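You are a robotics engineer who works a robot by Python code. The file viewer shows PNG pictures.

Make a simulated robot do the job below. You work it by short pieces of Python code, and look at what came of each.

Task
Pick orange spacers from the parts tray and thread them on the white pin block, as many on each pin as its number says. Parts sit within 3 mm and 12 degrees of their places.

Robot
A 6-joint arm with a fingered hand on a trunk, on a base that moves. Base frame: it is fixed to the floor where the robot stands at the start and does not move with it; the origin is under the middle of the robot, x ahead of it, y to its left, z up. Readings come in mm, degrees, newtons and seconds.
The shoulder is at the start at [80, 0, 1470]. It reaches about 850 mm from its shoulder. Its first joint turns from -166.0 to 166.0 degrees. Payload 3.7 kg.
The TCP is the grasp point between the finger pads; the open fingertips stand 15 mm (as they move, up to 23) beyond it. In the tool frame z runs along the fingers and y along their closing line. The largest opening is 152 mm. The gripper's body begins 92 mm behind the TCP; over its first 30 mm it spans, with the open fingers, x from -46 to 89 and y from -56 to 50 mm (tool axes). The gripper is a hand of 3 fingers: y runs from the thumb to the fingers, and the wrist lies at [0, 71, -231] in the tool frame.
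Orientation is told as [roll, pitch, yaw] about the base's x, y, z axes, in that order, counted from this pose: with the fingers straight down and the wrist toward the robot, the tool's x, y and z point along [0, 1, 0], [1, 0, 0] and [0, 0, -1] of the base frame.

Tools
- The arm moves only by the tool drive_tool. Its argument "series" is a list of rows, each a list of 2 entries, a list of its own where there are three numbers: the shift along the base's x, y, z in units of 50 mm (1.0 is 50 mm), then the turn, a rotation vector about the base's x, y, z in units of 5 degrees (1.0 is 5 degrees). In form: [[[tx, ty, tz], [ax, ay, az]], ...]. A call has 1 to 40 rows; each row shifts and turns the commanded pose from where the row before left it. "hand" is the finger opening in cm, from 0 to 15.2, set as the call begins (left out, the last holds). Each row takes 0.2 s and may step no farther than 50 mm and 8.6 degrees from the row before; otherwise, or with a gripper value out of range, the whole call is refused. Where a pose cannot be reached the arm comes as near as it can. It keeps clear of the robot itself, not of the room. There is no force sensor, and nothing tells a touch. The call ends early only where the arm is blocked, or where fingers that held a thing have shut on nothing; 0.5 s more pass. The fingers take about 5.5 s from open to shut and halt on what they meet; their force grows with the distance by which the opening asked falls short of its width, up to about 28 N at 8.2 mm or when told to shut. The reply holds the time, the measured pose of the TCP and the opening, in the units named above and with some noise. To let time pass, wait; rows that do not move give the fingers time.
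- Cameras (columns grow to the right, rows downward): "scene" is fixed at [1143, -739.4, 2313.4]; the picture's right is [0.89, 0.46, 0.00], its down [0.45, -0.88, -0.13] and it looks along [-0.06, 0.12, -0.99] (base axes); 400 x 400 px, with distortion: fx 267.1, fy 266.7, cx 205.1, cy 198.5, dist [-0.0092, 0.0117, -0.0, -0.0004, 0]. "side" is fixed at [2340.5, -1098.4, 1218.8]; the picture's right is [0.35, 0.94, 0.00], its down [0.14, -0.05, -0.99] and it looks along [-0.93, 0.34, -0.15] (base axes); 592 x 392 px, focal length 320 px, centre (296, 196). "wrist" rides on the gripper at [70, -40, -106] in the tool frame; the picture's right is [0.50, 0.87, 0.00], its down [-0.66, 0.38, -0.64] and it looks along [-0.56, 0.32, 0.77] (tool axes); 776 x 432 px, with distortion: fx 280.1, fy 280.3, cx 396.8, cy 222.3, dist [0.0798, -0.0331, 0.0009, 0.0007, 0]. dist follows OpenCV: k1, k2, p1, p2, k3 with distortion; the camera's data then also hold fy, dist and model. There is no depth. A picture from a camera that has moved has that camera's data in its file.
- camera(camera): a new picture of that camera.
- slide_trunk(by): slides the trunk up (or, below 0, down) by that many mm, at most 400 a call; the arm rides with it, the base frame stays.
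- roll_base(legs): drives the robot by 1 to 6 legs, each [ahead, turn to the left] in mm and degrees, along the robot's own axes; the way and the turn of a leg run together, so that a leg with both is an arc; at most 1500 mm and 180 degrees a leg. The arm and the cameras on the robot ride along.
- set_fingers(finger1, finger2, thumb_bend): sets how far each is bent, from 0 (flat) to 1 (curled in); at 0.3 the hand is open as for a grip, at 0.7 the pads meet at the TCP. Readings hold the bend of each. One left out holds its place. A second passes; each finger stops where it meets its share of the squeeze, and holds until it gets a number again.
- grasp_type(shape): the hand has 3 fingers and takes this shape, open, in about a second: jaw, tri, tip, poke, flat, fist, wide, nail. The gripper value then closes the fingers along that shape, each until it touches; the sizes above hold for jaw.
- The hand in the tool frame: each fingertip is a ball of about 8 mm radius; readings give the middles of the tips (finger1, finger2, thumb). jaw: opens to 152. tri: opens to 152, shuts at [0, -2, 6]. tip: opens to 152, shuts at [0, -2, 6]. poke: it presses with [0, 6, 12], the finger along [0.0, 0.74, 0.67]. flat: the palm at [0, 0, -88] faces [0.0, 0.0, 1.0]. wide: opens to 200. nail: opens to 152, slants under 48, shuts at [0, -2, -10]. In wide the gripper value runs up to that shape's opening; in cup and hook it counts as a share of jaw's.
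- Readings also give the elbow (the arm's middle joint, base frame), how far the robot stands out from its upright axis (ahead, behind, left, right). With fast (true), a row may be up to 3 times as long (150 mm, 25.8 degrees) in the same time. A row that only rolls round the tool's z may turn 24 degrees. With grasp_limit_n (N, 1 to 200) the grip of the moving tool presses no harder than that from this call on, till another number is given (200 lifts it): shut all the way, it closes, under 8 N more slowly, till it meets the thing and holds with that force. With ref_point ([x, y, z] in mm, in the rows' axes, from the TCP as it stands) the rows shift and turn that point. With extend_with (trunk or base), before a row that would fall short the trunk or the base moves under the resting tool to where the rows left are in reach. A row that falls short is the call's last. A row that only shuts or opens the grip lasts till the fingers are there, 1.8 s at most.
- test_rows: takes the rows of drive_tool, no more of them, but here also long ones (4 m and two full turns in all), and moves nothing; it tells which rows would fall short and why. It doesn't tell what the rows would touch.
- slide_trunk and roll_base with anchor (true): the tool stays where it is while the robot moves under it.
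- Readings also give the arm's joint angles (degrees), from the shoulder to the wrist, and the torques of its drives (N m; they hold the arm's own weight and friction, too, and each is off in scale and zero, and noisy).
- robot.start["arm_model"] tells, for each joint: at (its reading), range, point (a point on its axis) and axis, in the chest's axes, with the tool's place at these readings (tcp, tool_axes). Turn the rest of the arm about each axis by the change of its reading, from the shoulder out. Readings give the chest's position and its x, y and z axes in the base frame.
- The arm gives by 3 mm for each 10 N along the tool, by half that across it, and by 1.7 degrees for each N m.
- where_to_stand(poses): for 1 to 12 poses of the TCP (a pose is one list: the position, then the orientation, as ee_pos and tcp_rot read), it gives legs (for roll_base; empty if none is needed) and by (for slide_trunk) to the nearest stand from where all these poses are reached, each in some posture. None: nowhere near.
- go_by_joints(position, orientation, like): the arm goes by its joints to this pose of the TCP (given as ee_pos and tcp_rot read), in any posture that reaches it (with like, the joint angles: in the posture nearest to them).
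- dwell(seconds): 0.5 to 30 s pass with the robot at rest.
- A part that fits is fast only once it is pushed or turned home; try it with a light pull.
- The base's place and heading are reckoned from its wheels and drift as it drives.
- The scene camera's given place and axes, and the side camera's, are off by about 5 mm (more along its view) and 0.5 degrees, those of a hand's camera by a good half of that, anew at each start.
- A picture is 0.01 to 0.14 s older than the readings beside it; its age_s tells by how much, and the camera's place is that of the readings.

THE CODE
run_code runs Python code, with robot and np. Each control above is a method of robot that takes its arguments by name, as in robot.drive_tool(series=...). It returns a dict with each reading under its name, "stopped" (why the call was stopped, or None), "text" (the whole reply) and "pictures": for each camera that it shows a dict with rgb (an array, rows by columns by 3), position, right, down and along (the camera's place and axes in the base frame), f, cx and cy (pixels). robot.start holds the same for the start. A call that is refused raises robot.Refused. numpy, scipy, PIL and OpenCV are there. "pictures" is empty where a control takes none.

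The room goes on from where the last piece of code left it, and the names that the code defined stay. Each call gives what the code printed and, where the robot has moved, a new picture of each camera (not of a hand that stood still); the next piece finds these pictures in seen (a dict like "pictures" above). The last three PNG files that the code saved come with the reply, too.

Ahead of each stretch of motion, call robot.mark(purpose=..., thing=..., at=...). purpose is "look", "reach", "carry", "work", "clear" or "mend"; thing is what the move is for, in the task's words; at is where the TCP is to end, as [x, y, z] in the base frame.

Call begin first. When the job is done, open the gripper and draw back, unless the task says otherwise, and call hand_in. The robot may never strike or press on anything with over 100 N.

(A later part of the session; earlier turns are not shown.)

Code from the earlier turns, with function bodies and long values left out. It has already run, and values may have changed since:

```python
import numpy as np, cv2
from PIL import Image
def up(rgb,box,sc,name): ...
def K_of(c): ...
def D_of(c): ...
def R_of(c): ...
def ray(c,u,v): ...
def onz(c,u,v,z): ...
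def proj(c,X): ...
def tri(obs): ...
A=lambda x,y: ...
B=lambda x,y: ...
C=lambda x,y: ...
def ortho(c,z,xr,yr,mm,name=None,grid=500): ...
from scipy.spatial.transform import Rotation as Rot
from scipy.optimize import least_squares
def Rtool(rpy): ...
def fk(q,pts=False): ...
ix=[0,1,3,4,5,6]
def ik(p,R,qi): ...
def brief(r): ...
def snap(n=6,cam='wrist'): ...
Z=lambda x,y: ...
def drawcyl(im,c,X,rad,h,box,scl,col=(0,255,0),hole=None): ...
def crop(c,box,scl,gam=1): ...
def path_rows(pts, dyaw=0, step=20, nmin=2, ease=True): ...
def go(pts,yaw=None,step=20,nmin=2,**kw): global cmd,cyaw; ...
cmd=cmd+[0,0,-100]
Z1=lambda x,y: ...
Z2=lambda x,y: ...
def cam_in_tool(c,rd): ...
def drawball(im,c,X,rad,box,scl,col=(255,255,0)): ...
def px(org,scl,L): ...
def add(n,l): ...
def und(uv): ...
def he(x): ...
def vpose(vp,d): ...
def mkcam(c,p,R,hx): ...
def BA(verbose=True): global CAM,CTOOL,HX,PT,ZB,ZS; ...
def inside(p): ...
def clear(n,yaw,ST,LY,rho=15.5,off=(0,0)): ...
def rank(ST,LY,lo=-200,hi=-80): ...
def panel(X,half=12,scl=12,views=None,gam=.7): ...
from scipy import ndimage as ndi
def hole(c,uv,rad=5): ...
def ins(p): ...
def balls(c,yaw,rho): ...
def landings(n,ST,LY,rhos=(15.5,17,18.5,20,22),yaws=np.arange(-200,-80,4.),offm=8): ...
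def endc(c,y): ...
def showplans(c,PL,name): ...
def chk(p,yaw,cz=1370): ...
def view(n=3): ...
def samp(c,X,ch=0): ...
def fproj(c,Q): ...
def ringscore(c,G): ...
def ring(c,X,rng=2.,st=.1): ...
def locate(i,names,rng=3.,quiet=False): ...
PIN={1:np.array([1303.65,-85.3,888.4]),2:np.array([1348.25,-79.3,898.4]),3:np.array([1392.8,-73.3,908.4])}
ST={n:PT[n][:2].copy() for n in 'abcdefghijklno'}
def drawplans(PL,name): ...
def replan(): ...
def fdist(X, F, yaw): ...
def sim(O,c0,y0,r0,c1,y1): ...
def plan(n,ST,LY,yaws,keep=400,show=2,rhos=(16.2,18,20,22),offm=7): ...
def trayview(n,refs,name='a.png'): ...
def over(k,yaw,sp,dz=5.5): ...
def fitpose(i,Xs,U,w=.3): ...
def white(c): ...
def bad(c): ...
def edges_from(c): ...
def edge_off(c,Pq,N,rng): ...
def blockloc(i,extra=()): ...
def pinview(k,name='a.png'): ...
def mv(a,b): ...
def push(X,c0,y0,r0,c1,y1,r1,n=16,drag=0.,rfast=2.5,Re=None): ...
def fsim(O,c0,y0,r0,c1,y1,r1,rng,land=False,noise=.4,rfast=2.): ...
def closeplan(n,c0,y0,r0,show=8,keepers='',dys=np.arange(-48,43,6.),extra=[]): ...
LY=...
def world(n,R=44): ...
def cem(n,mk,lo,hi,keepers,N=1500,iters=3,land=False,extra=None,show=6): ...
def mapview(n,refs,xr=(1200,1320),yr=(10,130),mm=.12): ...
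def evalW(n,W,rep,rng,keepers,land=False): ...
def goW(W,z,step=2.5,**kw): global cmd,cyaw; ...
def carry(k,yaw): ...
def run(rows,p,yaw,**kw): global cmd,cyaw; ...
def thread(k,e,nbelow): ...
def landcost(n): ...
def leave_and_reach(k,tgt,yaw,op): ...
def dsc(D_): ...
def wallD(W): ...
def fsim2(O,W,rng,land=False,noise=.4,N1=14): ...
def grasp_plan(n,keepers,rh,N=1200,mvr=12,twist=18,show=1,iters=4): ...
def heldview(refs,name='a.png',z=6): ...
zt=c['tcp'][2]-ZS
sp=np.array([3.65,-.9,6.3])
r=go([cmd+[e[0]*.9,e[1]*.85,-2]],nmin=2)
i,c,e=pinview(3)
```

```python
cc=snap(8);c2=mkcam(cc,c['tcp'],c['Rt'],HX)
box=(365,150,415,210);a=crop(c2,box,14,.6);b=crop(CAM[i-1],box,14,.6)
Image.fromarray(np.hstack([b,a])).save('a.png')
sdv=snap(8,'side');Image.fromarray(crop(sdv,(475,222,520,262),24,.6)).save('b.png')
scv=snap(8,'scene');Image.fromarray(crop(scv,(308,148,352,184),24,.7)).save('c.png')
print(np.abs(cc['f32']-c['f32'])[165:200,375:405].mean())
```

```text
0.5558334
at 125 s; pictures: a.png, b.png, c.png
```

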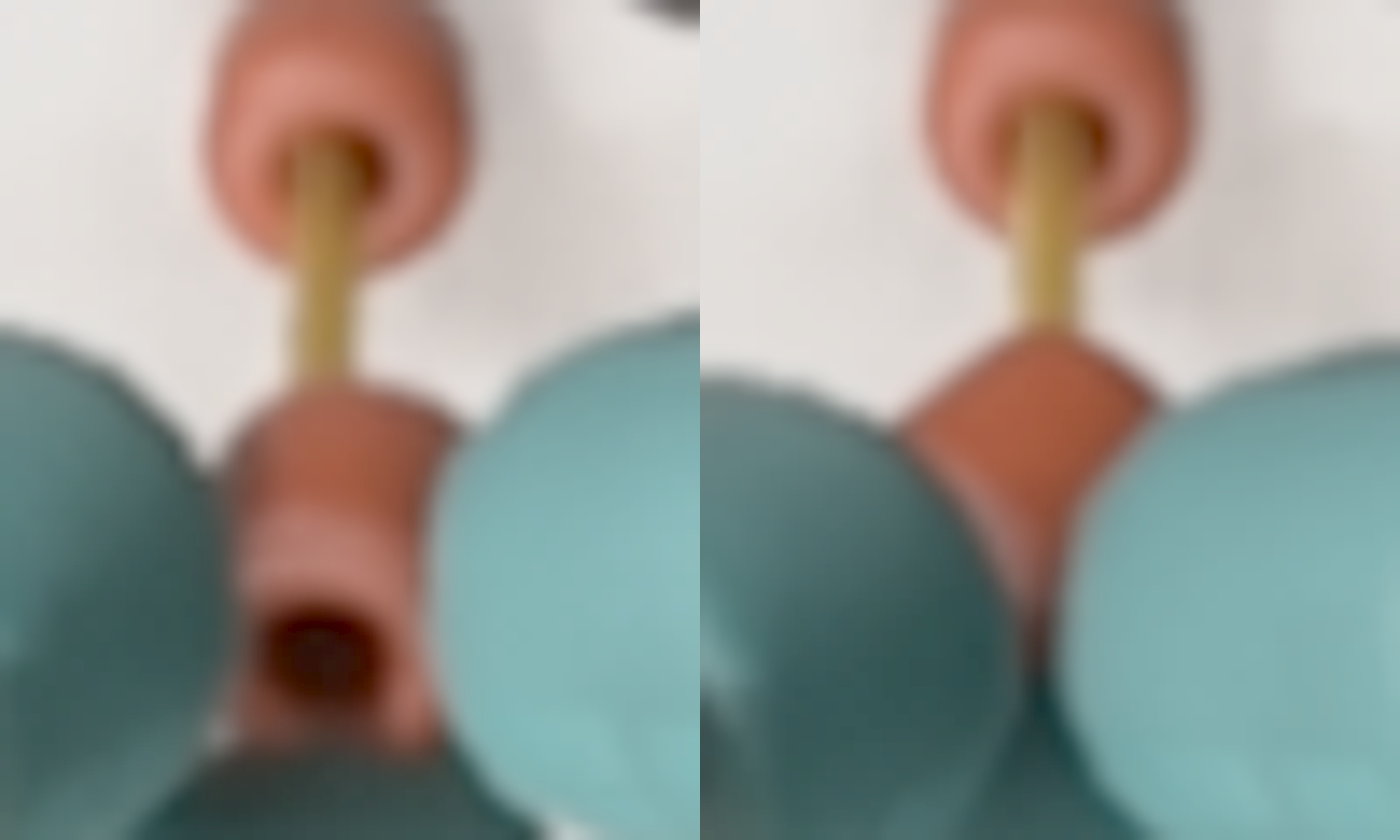

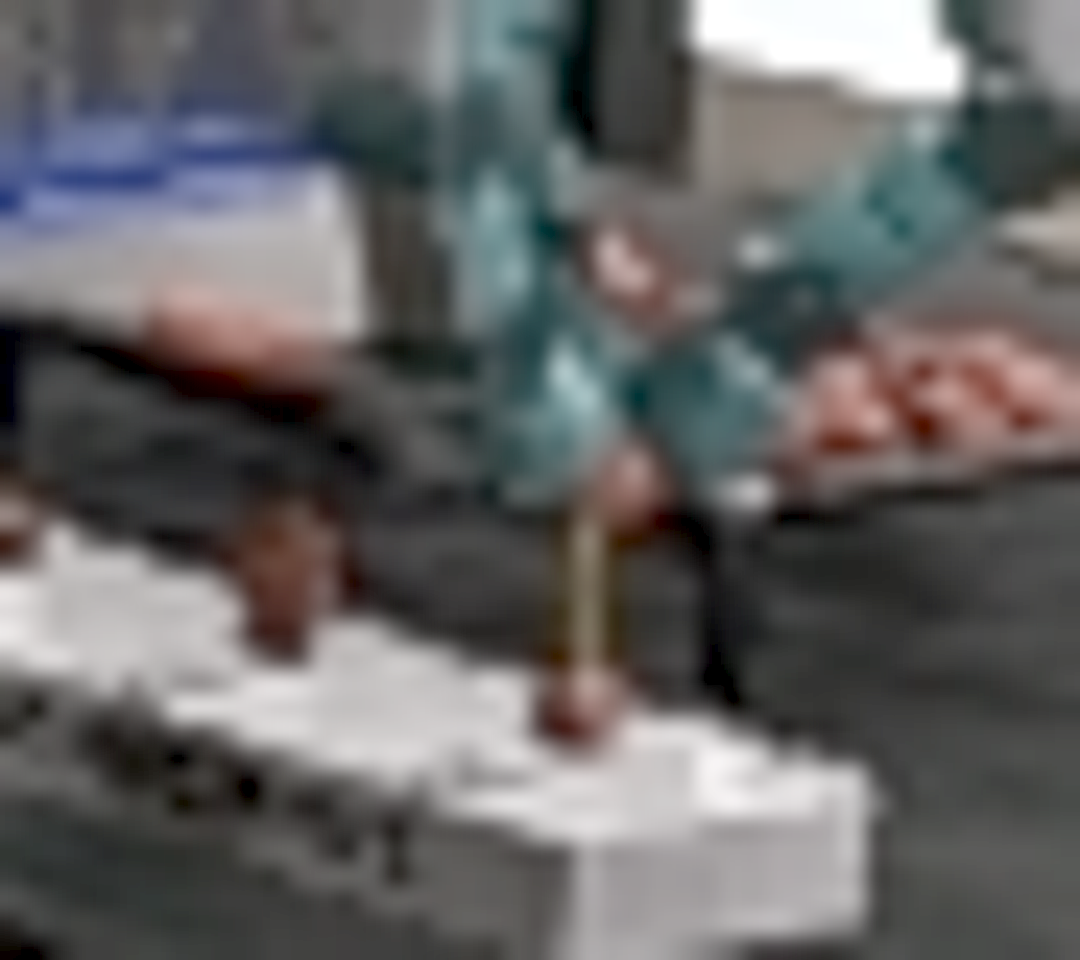

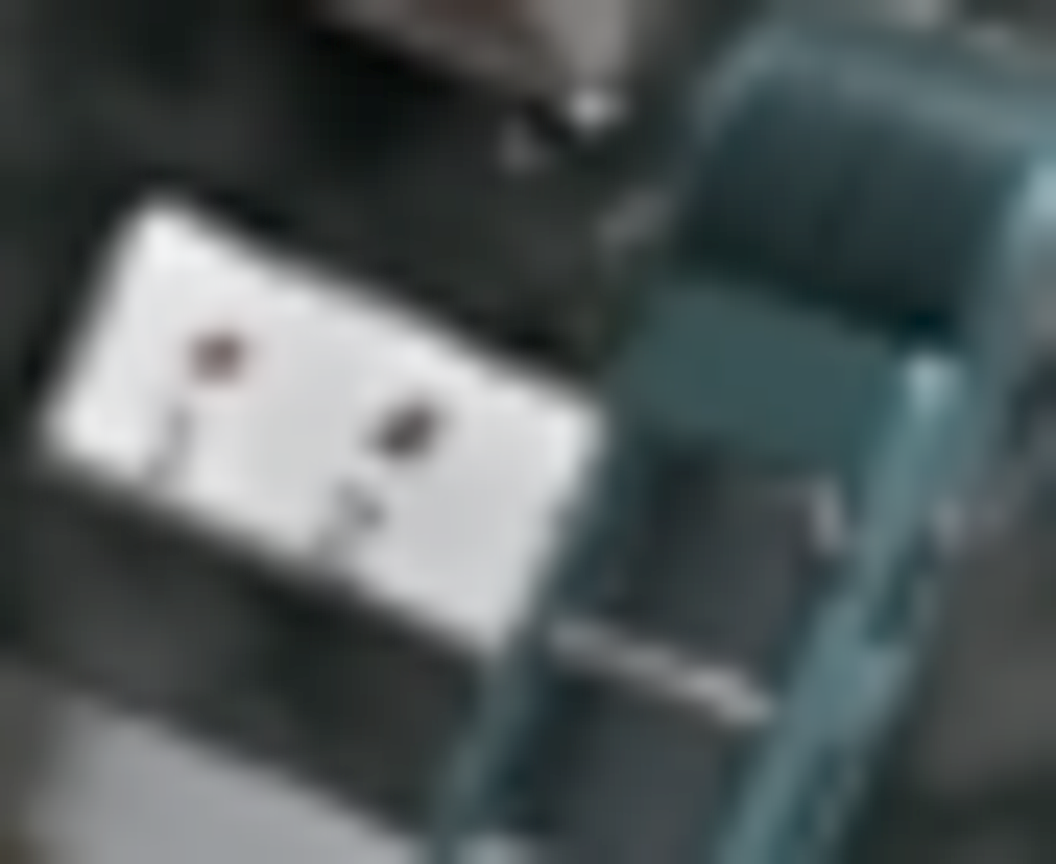

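```python
def force(q,dtau):
    q=np.array(q,float);Jm=np.array([(fk(q+np.eye(7)[k]*.01)[0]+fk(q+np.eye(7)[k]*.01)[1]@[3,0,17]-fk(q)[0]-fk(q)[1]@[3,0,17])/np.radians(.01)/1000 for k in ix])
    sg=np.array([.15,.25,.2,.04,.05,.03]);F=np.linalg.lstsq(Jm/sg[:,None],-np.array(dtau)[ix]/sg,rcond=None)[0]
    return Rot.from_euler('z',106.6,degrees=True).apply(F),Jm@F+np.array(dtau)[ix]
base=np.mean([[0.37,7.44,-0.4,4.05,-0.35,0.37,-0.11],[0.52,7.57,-0.31,3.89,-0.39,0.38,-0.11]],0)
print(force(r['joint angles'],np.array(r['joint torques'])-base),'cam right',c2['right'])
def contour(cam,org,scl,P0,level=None):
    g=cam['f32'][...,1];out=[]
    P0=np.array(px(org,scl,P0))
    for k in range(len(P0)):
        t=P0[min(k+1,len(P0)-1)]-P0[max(k-1,0)];t/=np.linalg.norm(t);nn=np.array([t[1],-t[0]]);ts=np.arange(-2.2,2.21,.1)
        pr=ndi.map_coordinates(g,[P0[k,1]+ts*nn[1],P0[k,0]+ts*nn[0]],order=3);j=np.argmin(abs(pr-(pr.max()*.6+pr.min()*.4)));out.append(P0[k]+ts[j]*nn)
    return np.array(out)
def prof(par):
    R_,Hh,tap,rf=par;zs=np.linspace(0,Hh-rf,6);rs=R_-tap*(zs/Hh)**2;a=np.linspace(0,np.pi/2,6)[1:]
    zs=np.r_[zs,Hh-rf+rf*np.sin(a)];rs=np.r_[rs,rs[-1]-rf+rf*np.cos(a)];return np.r_[rs[::-1],rs],np.r_[-zs[::-1],zs]
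def support(n,C,a,par):
    rs,zs=prof(par);na=n@a;return n@C+(np.sqrt(np.maximum(0,1-na**2))[:,None]*rs+na[:,None]*zs).max(1)
PH=np.linspace(0,2*np.pi,180,endpoint=False)
def silres(cam,U,C,a,par):
    out=[]
    for uv in U:
        o,d=ray(cam,*uv);e1=np.cross(d,[0,0,1]);e1/=np.linalg.norm(e1);e2=np.cross(d,e1);n=np.outer(np.cos(PH),e1)+np.outer(np.sin(PH),e2)
        out.append((n@o-support(n,C,a,par)).max())
    return np.array(out)
# shape from the seated spacer
cb=CAM[i-1];U0=contour(cb,(340,130),9,[(400,352),(372,325),(358,290),(357,250),(364,210),(385,175),(412,159),(442,153),(475,160),(502,178),(520,210),(529,250),(528,290),(512,325),(480,352)])
f=least_squares(lambda x:np.r_[silres(cb,U0,np.r_[x[:2],ZB+x[3]],np.array([0,0,1.]),x[2:])/.1,(x[2:]-[6,4.9,.6,1.2])/[.3,.2,.4,.5]],[*PIN[3][:2],6,5,.6,1.2]);PAR=f.x[2:];print('shape',f.x,f.fun.std())
U1=contour(c2,(365-50,150),14,[(915,408),(940,388),(965,368),(990,350),(1015,334),(1050,324),(1085,337),(1110,355),(1132,372),(1152,390)])
tips=np.array([c2['tcp']+c2['Rt']@t for t in r['fingertips']])
def sdist(Pn,C,a,par):
    rs,zs=prof(par);z=(Pn-C)@a;rr=np.linalg.norm(Pn-C-np.outer(z,a),axis=1);an=np.linspace(-np.pi/2,np.pi/2,91)
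    return (np.outer(rr,np.cos(an))+np.outer(z,np.sin(an))-(np.outer(np.cos(an),rs)+np.outer(np.sin(an),zs)).max(1)).max(1)
RT=c2['right'].copy();RT[2]=0;RT/=np.linalg.norm(RT);TW=np.r_[-c2['along'][:2]/np.linalg.norm(c2['along'][:2]),0]
def axis(x): v=np.array([0,0,1.])+np.tan(np.radians(x[0]))*RT+np.tan(np.radians(x[1]))*TW;return v/np.linalg.norm(v)
print('tips rel. pin (right,toward,up)',(tips-PIN[3])@np.array([RT,TW,[0,0,1]]).T)
for a0 in[(-30,0),(-40,25),(-30,-25),(30,0),(-60,0),(40,25)]:
    def ff(x):
        C=PIN[3]+x[0]*RT+x[1]*TW+[0,0,x[2]];a=axis(x[3:]);return np.r_[silres(c2,U1,C,a,PAR)/.08,(sdist(tips,C,a,PAR)-7.1)/.7]
    f=least_squares(ff,[0,0,5,*a0]);x=f.x;C=PIN[3]+x[0]*RT+x[1]*TW+[0,0,x[2]];a=axis(x[3:]);d=PIN[3]-C
    print(x,'cost %.1f'%f.cost,'tip z %.1f r %.1f'%(d@a,np.linalg.norm(d-(d@a)*a)),'mouth',np.array([RT,TW,[0,0,1]])@(C-a*PAR[1]-PIN[3]),f.fun[-3:])
```

```text
(array([ 0.4 , -1.16,  2.95]), array([ 0.28,  0.26, -0.03,  0.02, -0.03,  0.02])) cam right [-0.33 -0.94  0.  ]
shape [1392.35  -73.26    5.98    4.83    0.23    1.57] 0.5288751927262195
tips rel. pin (right,toward,up) [[ 9.2   1.27 13.29]
 [-1.18 -8.29 15.1 ]
 [-8.82  1.11 13.09]]
[ -0.44   0.19   4.2  -43.29 -17.26] cost 0.3 tip z -3.2 r 2.7 mouth [2.79 1.25 0.77] [ 0.3  -0.15 -0.3 ]
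[  0.43   0.11   4.09  42.68 -19.21] cost 4.1 tip z -3.2 r 2.6 mouth [-2.74  1.32  0.66] [ 0.12 -0.17 -0.2 ]
[ -0.44   0.19   4.2  -43.29 -17.26] cost 0.3 tip z -3.2 r 2.7 mouth [2.79 1.25 0.77] [ 0.3  -0.15 -0.3 ]
[  0.43   0.11   4.09  42.68 -19.2 ] cost 4.1 tip z -3.2 r 2.6 mouth [-2.74  1.32  0.66] [ 0.12 -0.17 -0.2 ]
[ -0.44   0.19   4.2  -43.29 -17.26] cost 0.3 tip z -3.2 r 2.7 mouth [2.79 1.25 0.77] [ 0.3  -0.15 -0.3 ]
[ -0.44   0.19   4.2  -43.29 -17.26] cost 0.3 tip z -3.2 r 2.7 mouth [2.79 1.25 0.77] [ 0.3  -0.15 -0.3 ]
at 125 s; pictures: none, as the robot has not moved
```

```python
TIP=PIN[3]+[-.15,0,-.4];rng=np.random.default_rng(0);S=[]
for k in range(25):
    Un=U1+rng.normal(0,.1,U1.shape)+rng.normal(0,.2,2);tn=tips+rng.normal(0,.5,tips.shape);pn=PAR+rng.normal(0,[.05,.1,.15,.2])
    def ff(x):
        C=TIP+x[0]*RT+x[1]*TW+[0,0,x[2]];a=axis(x[3:]);return np.r_[silres(c2,Un,C,a,pn)/.08,(sdist(tn,C,a,pn)-6.6)/.7,(sdist(TIP[None],C,a,pn)+.6)/.6]
    f=least_squares(ff,[0,0,5,-40,-10]);x=f.x;C=TIP+x[0]*RT+x[1]*TW+[0,0,x[2]];a=axis(x[3:]);d=TIP-C
    S.append(np.r_[x,d@a,np.linalg.norm(d-(d@a)*a),np.array([RT,TW,[0,0,1]])@(C-a*pn[1]-TIP)])
S=np.array(S);print(S.mean(0),'\n',S.std(0));x=S.mean(0)
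def drawsp(im,cam,C,a,box,scl):
    e1=np.cross(a,[1,0,0]);e1/=np.linalg.norm(e1);e2=np.cross(a,e1);th=np.linspace(0,2*np.pi,50)
    for rd,z,col in((5.85,3.3,(0,255,0)),(4.4,4.83,(255,255,0)),(2.2,4.83,(255,255,0)),(5.85,-3.3,(0,150,0)),(2.2,-4.83,(0,0,255))):
        pts=(proj(cam,C+z*a+rd*(np.outer(np.cos(th),e1)+np.outer(np.sin(th),e2)))+.5-box[:2])*scl;cv2.polylines(im,[np.round(pts*16).astype(np.int32)],False,col,1,cv2.LINE_AA,4)
    u,v=(proj(cam,TIP)[0]+.5-box[:2])*scl;cv2.circle(im,(int(u),int(v)),4,(0,255,255),-1)
box=(368,160,412,205);a_=crop(c2,box,16,.8);b_=a_.copy();drawsp(b_,c2,TIP+x[0]*RT+x[1]*TW+[0,0,x[2]],axis(x[3:5]),box,16)
Image.fromarray(np.hstack([np.clip((a_.astype(float)-30)*1.7,0,255).astype(np.uint8),b_])).save('a.png')
```

```text
[ -0.44   0.92   5.59 -43.84 -17.25  -4.03   4.     2.82   1.96   2.18] 
 [0.15 0.3  0.33 1.73 2.24 0.21 0.48 0.18 0.34 0.41]
at 125 s; pictures: a.png
```

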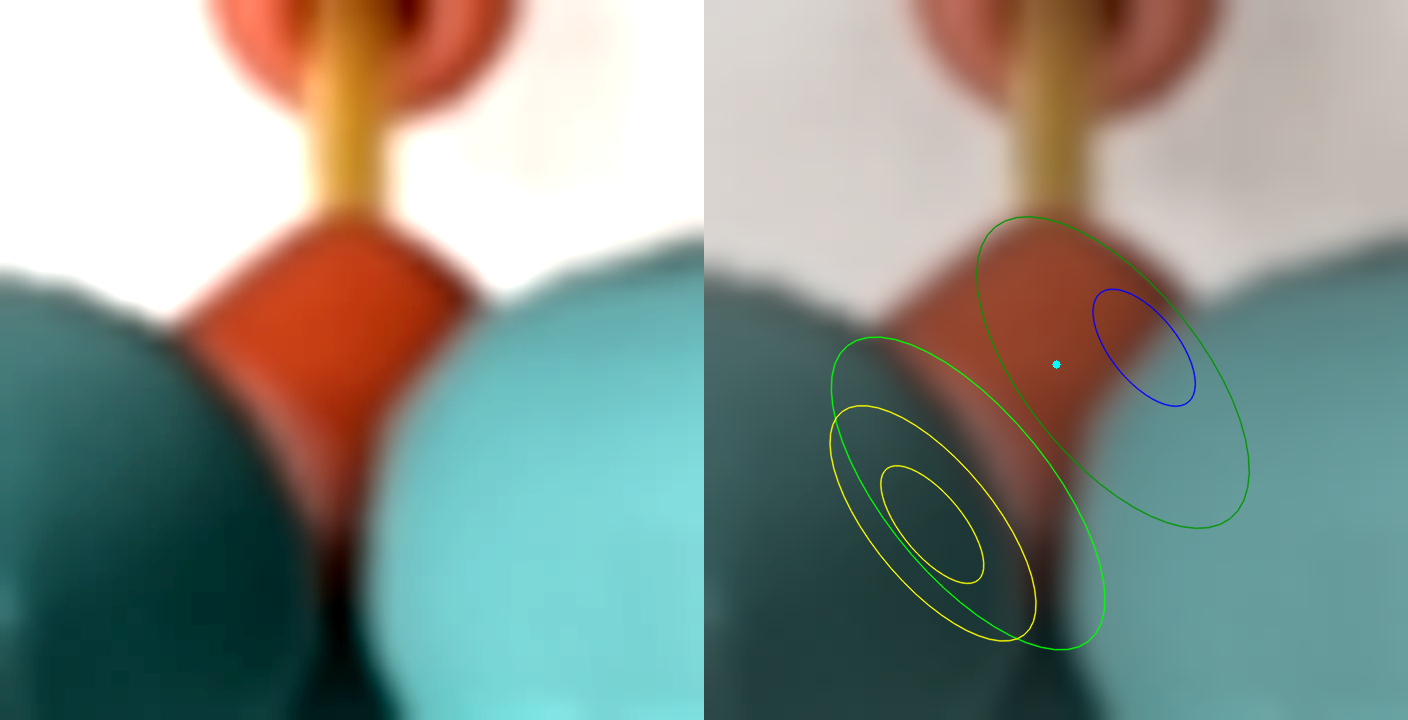

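```python
robot.mark(purpose='mend',thing='orange spacer on pin 3',at=[1389,-70,918])
c_w=c2
r=go([cmd-3.0*RT-2.0*TW+[0,0,-3.0]],nmin=4)
def wedgeview():
    i=view(5);c=blockloc(i);tips=np.array([c['tcp']+c['Rt']@t for t in r['fingertips']])
    print('tips rel. pin',(tips-TIP)@np.array([RT,TW,[0,0,1]]).T,'F',force(r['joint angles'],np.array(r['joint torques'])-base)[0]@np.array([RT,TW,[0,0,1]]).T)
    box=(358,140,428,215);a_=crop(c,box,12,.7);u,v=(proj(c,TIP)[0]+.5-box[:2])*12;cv2.circle(a_,(int(u),int(v)),4,(0,255,255),-1);Image.fromarray(a_).save('a.png');return i,c,tips
i,c,tips=wedgeview()
```

```text
cmd [1388.17  -66.92  921.9 ] -139.0 {'stopped': None, 'clock': 126.3, 'ee_pos': [1386.4, -65.7, 921.0], 'tcp_rot': [0.0, 0.1, -139.1], 'grip_width': 5.3, 'fingertips': [[9.7, 6.6, 6.3], [-2.9, 2.6, 3.9], [0.3, -9.1, 5.5]], 'joint angles': [-5.6, 10.7, 0.0, 111.5, -38.8, -103.4, -124.6], 'joint torques': [0.32, 6.98, -0.23, 3.66, -0.28, 0.31, -0.08], 'chest position': [1481.8, -502.3, 1370.4]}
blockloc n 463 dev [-0.76  0.47  1.28  0.03  0.09 -0.23] med 0.11
tips rel. pin [[  5.82  -2.1    8.87]
 [ -3.96 -10.96  11.28]
 [-12.48  -2.3    9.67]] F [-0.06  0.13  1.29]
at 126 s; pictures: scene, wrist, side, a.png
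```

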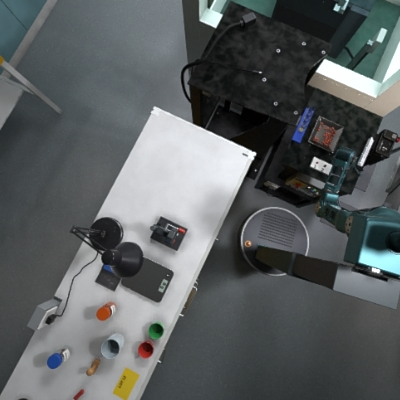

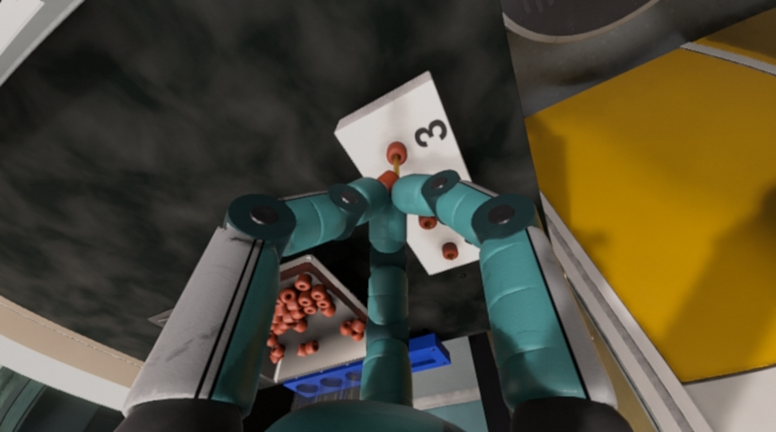

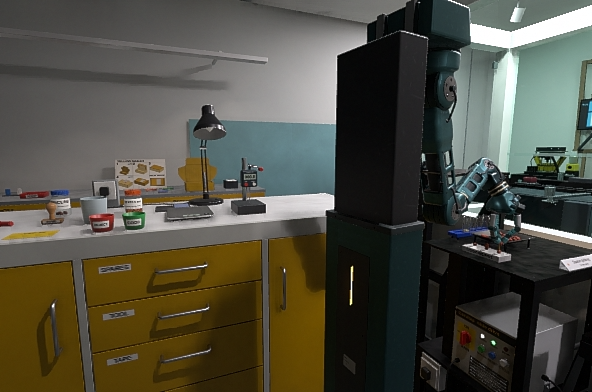

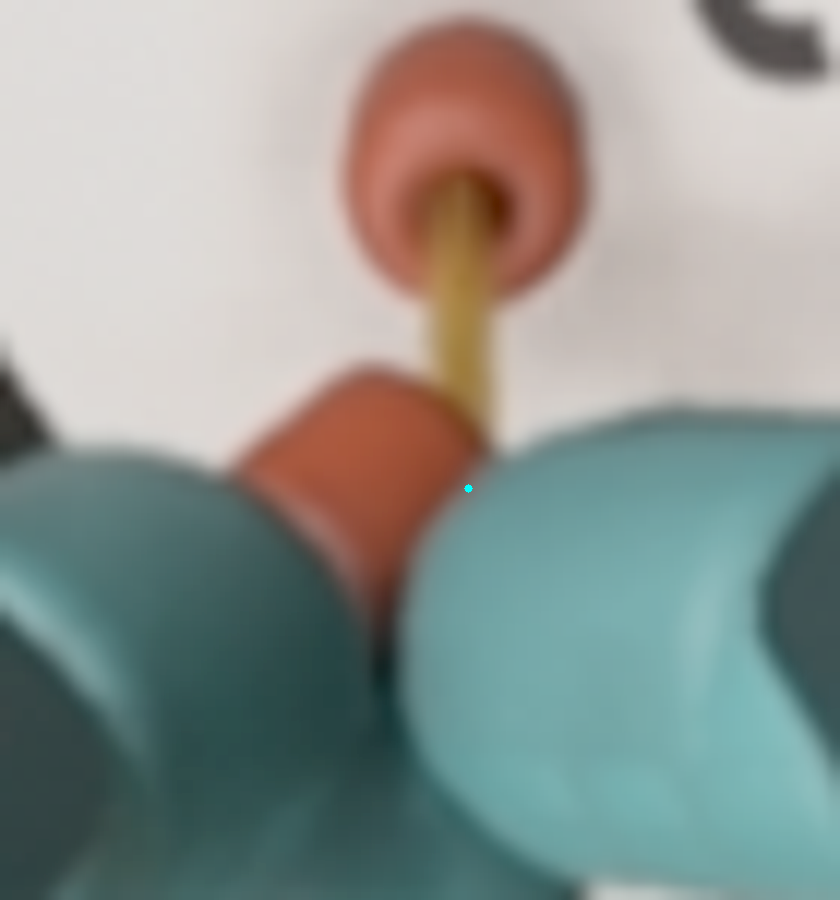

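```python
def fitwedge(P0,x0,ft=6.8,fs=1.):
    U1=contour(c,(358,140),12,P0);S=[]
    for k in range(20):
        Un=U1+rng.normal(0,.1,U1.shape)+rng.normal(0,.2,2);tn=tips+rng.normal(0,.5,tips.shape);pn=PAR+rng.normal(0,[.05,.1,.15,.2])
        def ff(x):
            C=TIP+x[0]*RT+x[1]*TW+[0,0,x[2]];a=axis(x[3:]);return np.r_[silres(c,Un,C,a,pn)/.08,(sdist(tn,C,a,pn)-ft)/fs]
        f=least_squares(ff,x0);x=f.x;C=TIP+x[0]*RT+x[1]*TW+[0,0,x[2]];a=axis(x[3:]);d=TIP-C
        S.append(np.r_[x,d@a,np.linalg.norm(d-(d@a)*a),np.array([RT,TW,[0,0,1]])@(C-a*pn[1]-TIP),f.fun[-3:]*fs+ft])
    S=np.array(S);print('centre, tilt, tip z r, mouth, finger gaps\n',S.mean(0),'\n',S.std(0));x=S.mean(0)
    box=(358,140,428,215);b_=crop(c,box,12,.8);drawsp(b_,c,TIP+x[0]*RT+x[1]*TW+[0,0,x[2]],axis(x[3:5]),box,12);Image.fromarray(b_).save('a.png');return x
for ft in(6.7,7.5): x=fitwedge([(246,457),(268,437),(292,416),(316,396),(340,376),(358,364),(378,361),(398,366),(414,372)],[-3,-2,2,-40,-15],ft)
```

```text
centre, tilt, tip z r, mouth, finger gaps
 [ -4.05  -1.34   1.18 -48.88 -26.76  -4.04   1.88  -0.61   0.17  -1.83
   6.45   7.1    6.69] 
 [0.19 0.46 0.72 3.01 4.17 0.34 0.54 0.25 0.48 0.74 0.37 0.5  0.5 ]
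centre, tilt, tip z r, mouth, finger gaps
 [ -4.16  -2.32  -0.5  -49.19 -26.74  -3.38   3.38  -0.69  -0.81  -3.5
   7.52   7.62   7.29] 
 [0.15 0.4  0.51 3.2  4.04 0.24 0.62 0.23 0.45 0.59 0.36 0.41 0.42]
at 126 s; pictures: a.png
```

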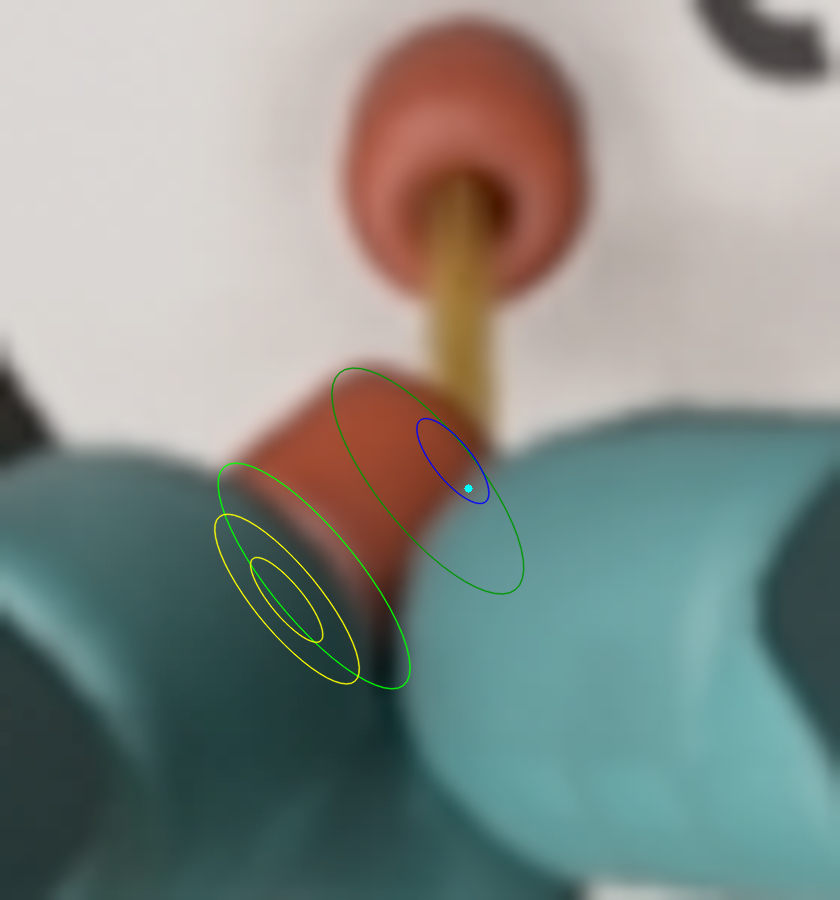

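```python
r=go([cmd+1.6*RT+.8*TW+[0,0,-.3],cmd+4.0*RT+2.0*TW+[0,0,-2.0]],nmin=6)
i,c,tips=wedgeview()
```

```text
cmd [1388.75  -71.35  919.9 ] -139.0 {'stopped': 'stopped in row 6: the held thing left the tool; the commanded pose is now the measured one', 'clock': 128.3, 'ee_pos': [1388.2, -71.7, 918.4], 'tcp_rot': [0.0, 0.1, -139.1], 'grip_width': 0.0, 'fingertips': [[8.2, 4.6, 8.6], [-5.9, 2.8, 7.3], [0.2, -9.9, 8.2]], 'joint angles': [-5.7, 9.8, 0.0, 112.3, -38.8, -103.3, -124.4], 'joint torques': [0.37, 7.88, -0.39, 3.66, -0.33, 0.31, -0.08], 'chest position': [1482.1, -502.9, 1371.4]}
blockloc n 443 dev [ 0.01 -0.27  0.76  0.02  0.07 -0.18] med 0.11
tips rel. pin [[  7.77   0.58   4.06]
 [ -0.85 -10.69   5.37]
 [ -8.79   0.97   4.46]] F [-0.17  0.17  0.01]
at 128 s; pictures: scene, wrist, side, a.png
```

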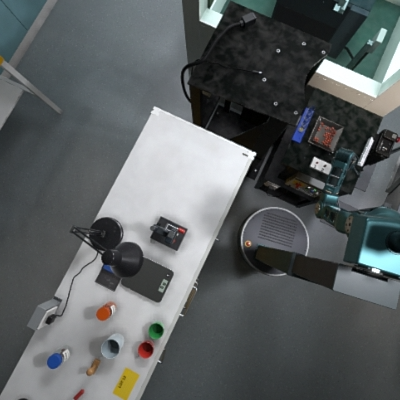

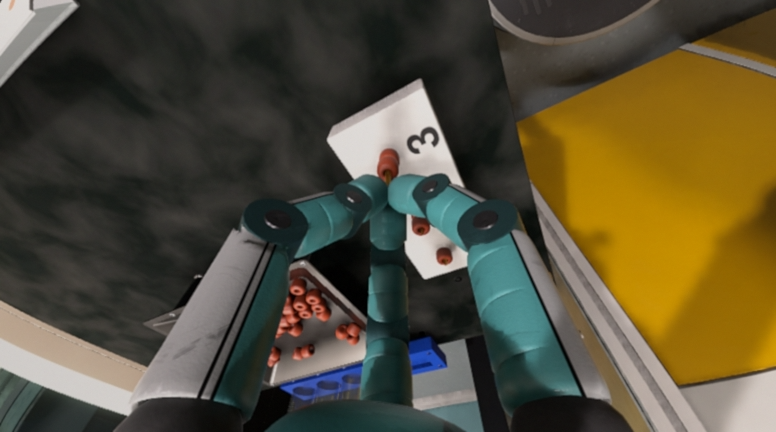

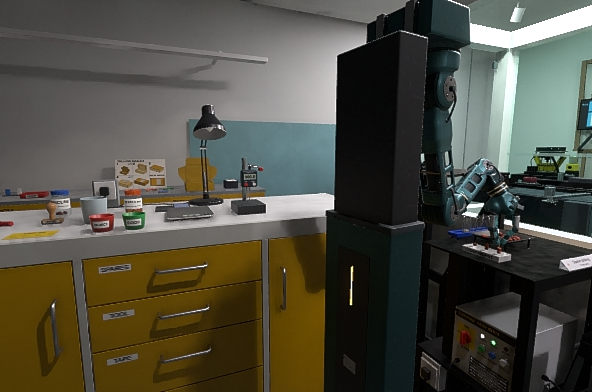

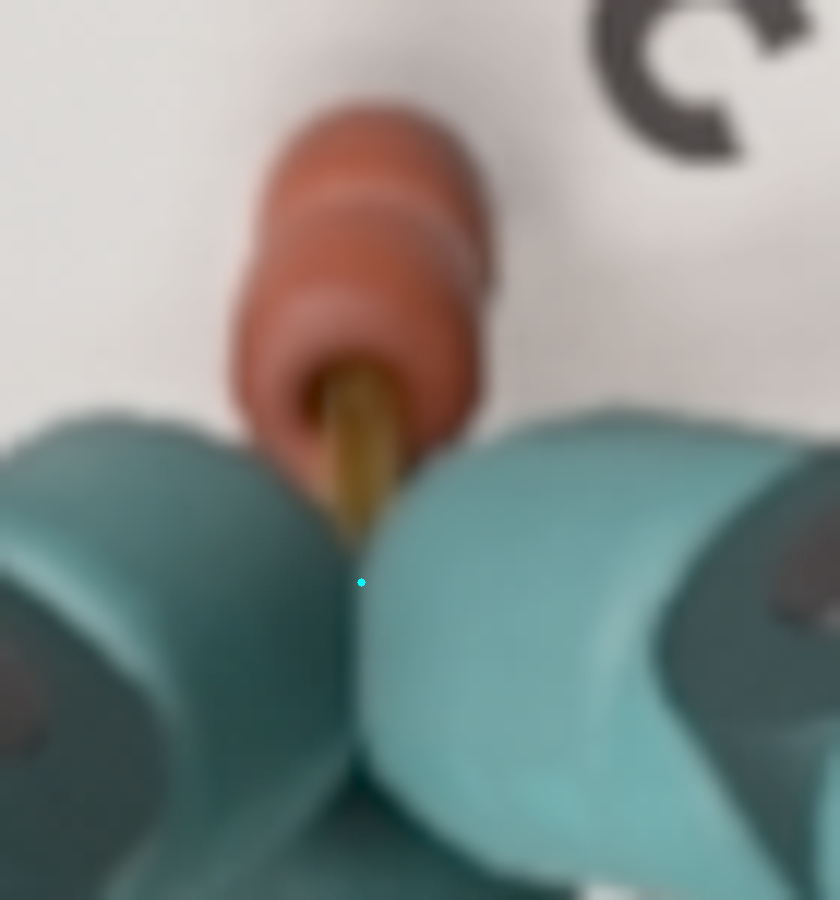

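View /

```text
1.8G	/
644K	/bin
4.0K	/bin/[
4.0K	/bin/arch
4.0K	/bin/awk
4.0K	/bin/b2sum
4.0K	/bin/base32
4.0K	/bin/base64
4.0K	/bin/basename
4.0K	/bin/basenc
4.0K	/bin/bash
4.0K	/bin/bashbug
4.0K	/bin/cat
4.0K	/bin/chcon
4.0K	/bin/chgrp
4.0K	/bin/chmod
4.0K	/bin/chown
4.0K	/bin/chroot
4.0K	/bin/cksum
4.0K	/bin/cmp
4.0K	/bin/comm
4.0K	/bin/convert
4.0K	/bin/coreutils
4.0K	/bin/cp
4.0K	/bin/csplit
4.0K	/bin/cut
4.0K	/bin/date
4.0K	/bin/dd
4.0K	/bin/df
4.0K	/bin/diff
4.0K	/bin/diff3
4.0K	/bin/dir
4.0K	/bin/dircolors
4.0K	/bin/dirname
4.0K	/bin/du
4.0K	/bin/echo
4.0K	/bin/egrep
4.0K	/bin/env
4.0K	/bin/expand
4.0K	/bin/expr
4.0K	/bin/factor
4.0K	/bin/false
4.0K	/bin/fgrep
4.0K	/bin/find
4.0K	/bin/fmt
4.0K	/bin/fold
4.0K	/bin/free
4.0K	/bin/gawk
4.0K	/bin/grep
4.0K	/bin/groups
4.0K	/bin/gunzip
4.0K	/bin/gzexe
4.0K	/bin/gzip
4.0K	/bin/head
4.0K	/bin/hostid
4.0K	/bin/hugetop
4.0K	/bin/id
4.0K	/bin/install
4.0K	/bin/join
4.0K	/bin/kill
4.0K	/bin/less
4.0K	/bin/lesskey
4.0K	/bin/link
4.0K	/bin/ln
4.0K	/bin/logname
4.0K	/bin/ls
4.0K	/bin/md5sum
4.0K	/bin/mkdir
4.0K	/bin/mkfifo
4.0K	/bin/mknod
4.0K	/bin/mktemp
4.0K	/bin/mv
4.0K	/bin/nice
4.0K	/bin/nl
4.0K	/bin/nohup
4.0K	/bin/nproc
4.0K	/bin/numfmt
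4.0K	/bin/od
4.0K	/bin/paste
4.0K	/bin/pathchk
4.0K	/bin/pgrep
4.0K	/bin/pidof
4.0K	/bin/pidwait
4.0K	/bin/pinky
4.0K	/bin/pkill
4.0K	/bin/pmap
4.0K	/bin/pr
4.0K	/bin/printenv
4.0K	/bin/printf
4.0K	/bin/ps
4.0K	/bin/ptx
4.0K	/bin/pwd
4.0K	/bin/pwdx
4.0K	/bin/python
4.0K	/bin/python3
4.0K	/bin/readlink
4.0K	/bin/realpath
4.0K	/bin/rm
4.0K	/bin/rmdir
4.0K	/bin/runcon
4.0K	/bin/sdiff
4.0K	/bin/sed
4.0K	/bin/seq
4.0K	/bin/sh
4.0K	/bin/sha1sum
4.0K	/bin/sha224sum
4.0K	/bin/sha256sum
4.0K	/bin/sha384sum
4.0K	/bin/sha512sum
4.0K	/bin/shred
4.0K	/bin/shuf
4.0K	/bin/slabtop
4.0K	/bin/sleep
4.0K	/bin/sort
4.0K	/bin/split
4.0K	/bin/stat
4.0K	/bin/stdbuf
4.0K	/bin/stty
4.0K	/bin/sum
4.0K	/bin/sync
4.0K	/bin/sysctl
4.0K	/bin/tac
4.0K	/bin/tail
4.0K	/bin/tar
4.0K	/bin/tee
4.0K	/bin/test
4.0K	/bin/timeout
4.0K	/bin/tload
4.0K	/bin/top
4.0K	/bin/touch
4.0K	/bin/tr
4.0K	/bin/true
4.0K	/bin/truncate
4.0K	/bin/tsort
4.0K	/bin/tty
4.0K	/bin/uname
4.0K	/bin/uncompress
4.0K	/bin/unexpand
4.0K	/bin/uniq
4.0K	/bin/unlink
4.0K	/bin/uptime
4.0K	/bin/users
4.0K	/bin/vdir
4.0K	/bin/vmstat
4.0K	/bin/w
4.0K	/bin/watch
4.0K	/bin/wc
4.0K	/bin/which
4.0K	/bin/who
4.0K	/bin/whoami
4.0K	/bin/xargs
4.0K	/bin/yes
4.0K	/bin/zcat
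4.0K	/bin/zcmp
4.0K	/bin/zdiff
4.0K	/bin/zegrep
4.0K	/bin/zfgrep
4.0K	/bin/zforce
4.0K	/bin/zgrep
4.0K	/bin/zless
4.0K	/bin/zmore
4.0K	/bin/znew
4.0K	/container_info.json
0	/dev
0	/dev/btrfs-control
0	/dev/console
0	/dev/cpu_dma_latency
0	/dev/fd
0	/dev/full
0	/dev/fuse
0	/dev/hwrng
0	/dev/kmsg
0	/dev/kvm
0	/dev/loop-control
0	/dev/loop0
0	/dev/loop1
0	/dev/loop2
0	/dev/loop3
0	/dev/loop4
0	/dev/loop5
0	/dev/loop6
0	/dev/loop7
0	/dev/net
0	/dev/null
0	/dev/ptmx
0	/dev/pts
0	/dev/random
0	/dev/shm
0	/dev/stderr
0	/dev/stdin
0	/dev/stdout
0	/dev/tty
0	/dev/tty0
0	/dev/tty1
0	/dev/tty10
0	/dev/tty11
0	/dev/tty12
0	/dev/tty13
0	/dev/tty14
0	/dev/tty15
0	/dev/tty16
0	/dev/tty17
0	/dev/tty18
0	/dev/tty19
0	/dev/tty2
0	/dev/tty20
0	/dev/tty21
0	/dev/tty22
0	/dev/tty23
0	/dev/tty24
0	/dev/tty25
0	/dev/tty26
0	/dev/tty27
0	/dev/tty28
0	/dev/tty29
0	/dev/tty3
0	/dev/tty30
0	/dev/tty31
0	/dev/tty32
0	/dev/tty33
0	/dev/tty34
0	/dev/tty35
0	/dev/tty36
0	/dev/tty37
0	/dev/tty38
0	/dev/tty39
0	/dev/tty4
0	/dev/tty40
0	/dev/tty41
0	/dev/tty42
0	/dev/tty43
0	/dev/tty44
0	/dev/tty45
0	/dev/tty46
0	/dev/tty47
0	/dev/tty48
0	/dev/tty49
0	/dev/tty5
0	/dev/tty50
0	/dev/tty51
0	/dev/tty52
0	/dev/tty53
0	/dev/tty54
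0	/dev/tty55
0	/dev/tty56
0	/dev/tty57
0	/dev/tty58
0	/dev/tty59
0	/dev/tty6
0	/dev/tty60
0	/dev/tty61
0	/dev/tty62
0	/dev/tty63
0	/dev/tty7
0	/dev/tty8
0	/dev/tty9
0	/dev/ttyS0
0	/dev/urandom
0	/dev/userfaultfd
0	/dev/vcs
0	/dev/vcs1
0	/dev/vcsa
0	/dev/vcsa1
0	/dev/vcsu
0	/dev/vcsu1
0	/dev/vda
0	/dev/vdb
0	/dev/vga_arbiter
0	/dev/vsock
0	/dev/zero
0	/dev/zram0
524K	/etc
4.0K	/etc/group
4.0K	/etc/hostname
4.0K	/etc/hosts
4.0K	/etc/ld-nix.so.preload
4.0K	/etc/ld.so.preload
4.0K	/etc/nsswitch.conf
4.0K	/etc/passwd
4.0K	/etc/profile.d
4.0K	/etc/protocols
4.0K	/etc/resolv.conf
4.0K	/etc/services
476K	/etc/ssl
12K	/home
4.0K	/home/agent
4.0K	/home/setup
4.0K	/include
44K	/include/gawkapi.h
32K	/lib
4.0K	/lib/bash
4.0K	/lib/gawk
4.0K	/lib/libguard.so
4.0K	/lib/libproc2.la
4.0K	/lib/libproc2.so
4.0K	/lib/libproc2.so.1
4.0K	/lib/libproc2.so.1.0.2
8.0K	/lib64
4.0K	/lib64/ld-linux-x86-64.so.2
28K	/libexec
4.0K	/libexec/awk
4.0K	/libexec/coreutils
4.0K	/libexec/frcode
4.0K	/libexec/less-osc8-open
4.0K	/libexec/lessecho
4.0K	/libexec/rmt
12K	/lost+found
337M	/mnt
337M	/mnt/sandboxing
1.2G	/nix
4.0K	/old_root
136M	/opt
0	/proc
4.0K	/root
4.0K	/sbin
36K	/sbin/free
40K	/sbin/hugetop
32K	/sbin/kill
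56K	/sbin/pgrep
28K	/sbin/pidof
56K	/sbin/pidwait
56K	/sbin/pkill
44K	/sbin/pmap
180K	/sbin/ps
24K	/sbin/pwdx
36K	/sbin/slabtop
36K	/sbin/sysctl
28K	/sbin/tload
172K	/sbin/top
24K	/sbin/uptime
48K	/sbin/vmstat
40K	/sbin/w
56K	/sbin/watch
1.8M	/share
4.0K	/share/awk
1.5M	/share/locale
308K	/share/man
0	/sys
0	/sys/block
0	/sys/bus
0	/sys/class
0	/sys/dev
0	/sys/devices
0	/sys/firmware
0	/sys/fs
0	/sys/kernel
0	/sys/module
0	/sys/power
4.0K	/tmp
24K	/usr
4.0K	/usr/bin
16K	/usr/local
8.0K	/var
4.0K	/var/tmp
197M	/workdir
4.0K	/workdir/pics
197M	/workdir/runs
```

```python
for a,b in [((1270.5,55),(1276.5,61)),((1285.2,56),(1289,58)),((1272,67.7),(1273,73)),((1259.3,67.5),(1256,71)),((1264.3,79),(1264.3,82.5)),((1260,88.8),(1258,91)),((1277,81),(1277,83.5)),((1301,55),(1301.5,56))]: mv(np.array(a),b)
def overlay(i,name,xr=(1195,1330),yr=(5,150),mm=.14):
    im=ortho(CAM[i],ZS-4.3,xr,yr,mm,grid=0)
    P=lambda p:(int((p[0]-xr[0])/mm),int((yr[1]-p[1])/mm))
    for p in LY: cv2.circle(im,P(p),3,(0,255,255),-1)
    for k,p in ST.items(): cv2.circle(im,P(p),3,(0,255,0),-1);cv2.putText(im,k,P(p+[1,1]),0,.7,(255,255,255),2)
    Image.fromarray(im).save(name)
overlay(41,'a.png');overlay(2,'b.png')
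Image.fromarray(cv2.resize(CAM[45]['rgb'],None,fx=2,fy=2,interpolation=cv2.INTER_CUBIC)).save('c.png')
```

```text
at 128 s; pictures: a.png, b.png, c.png
```

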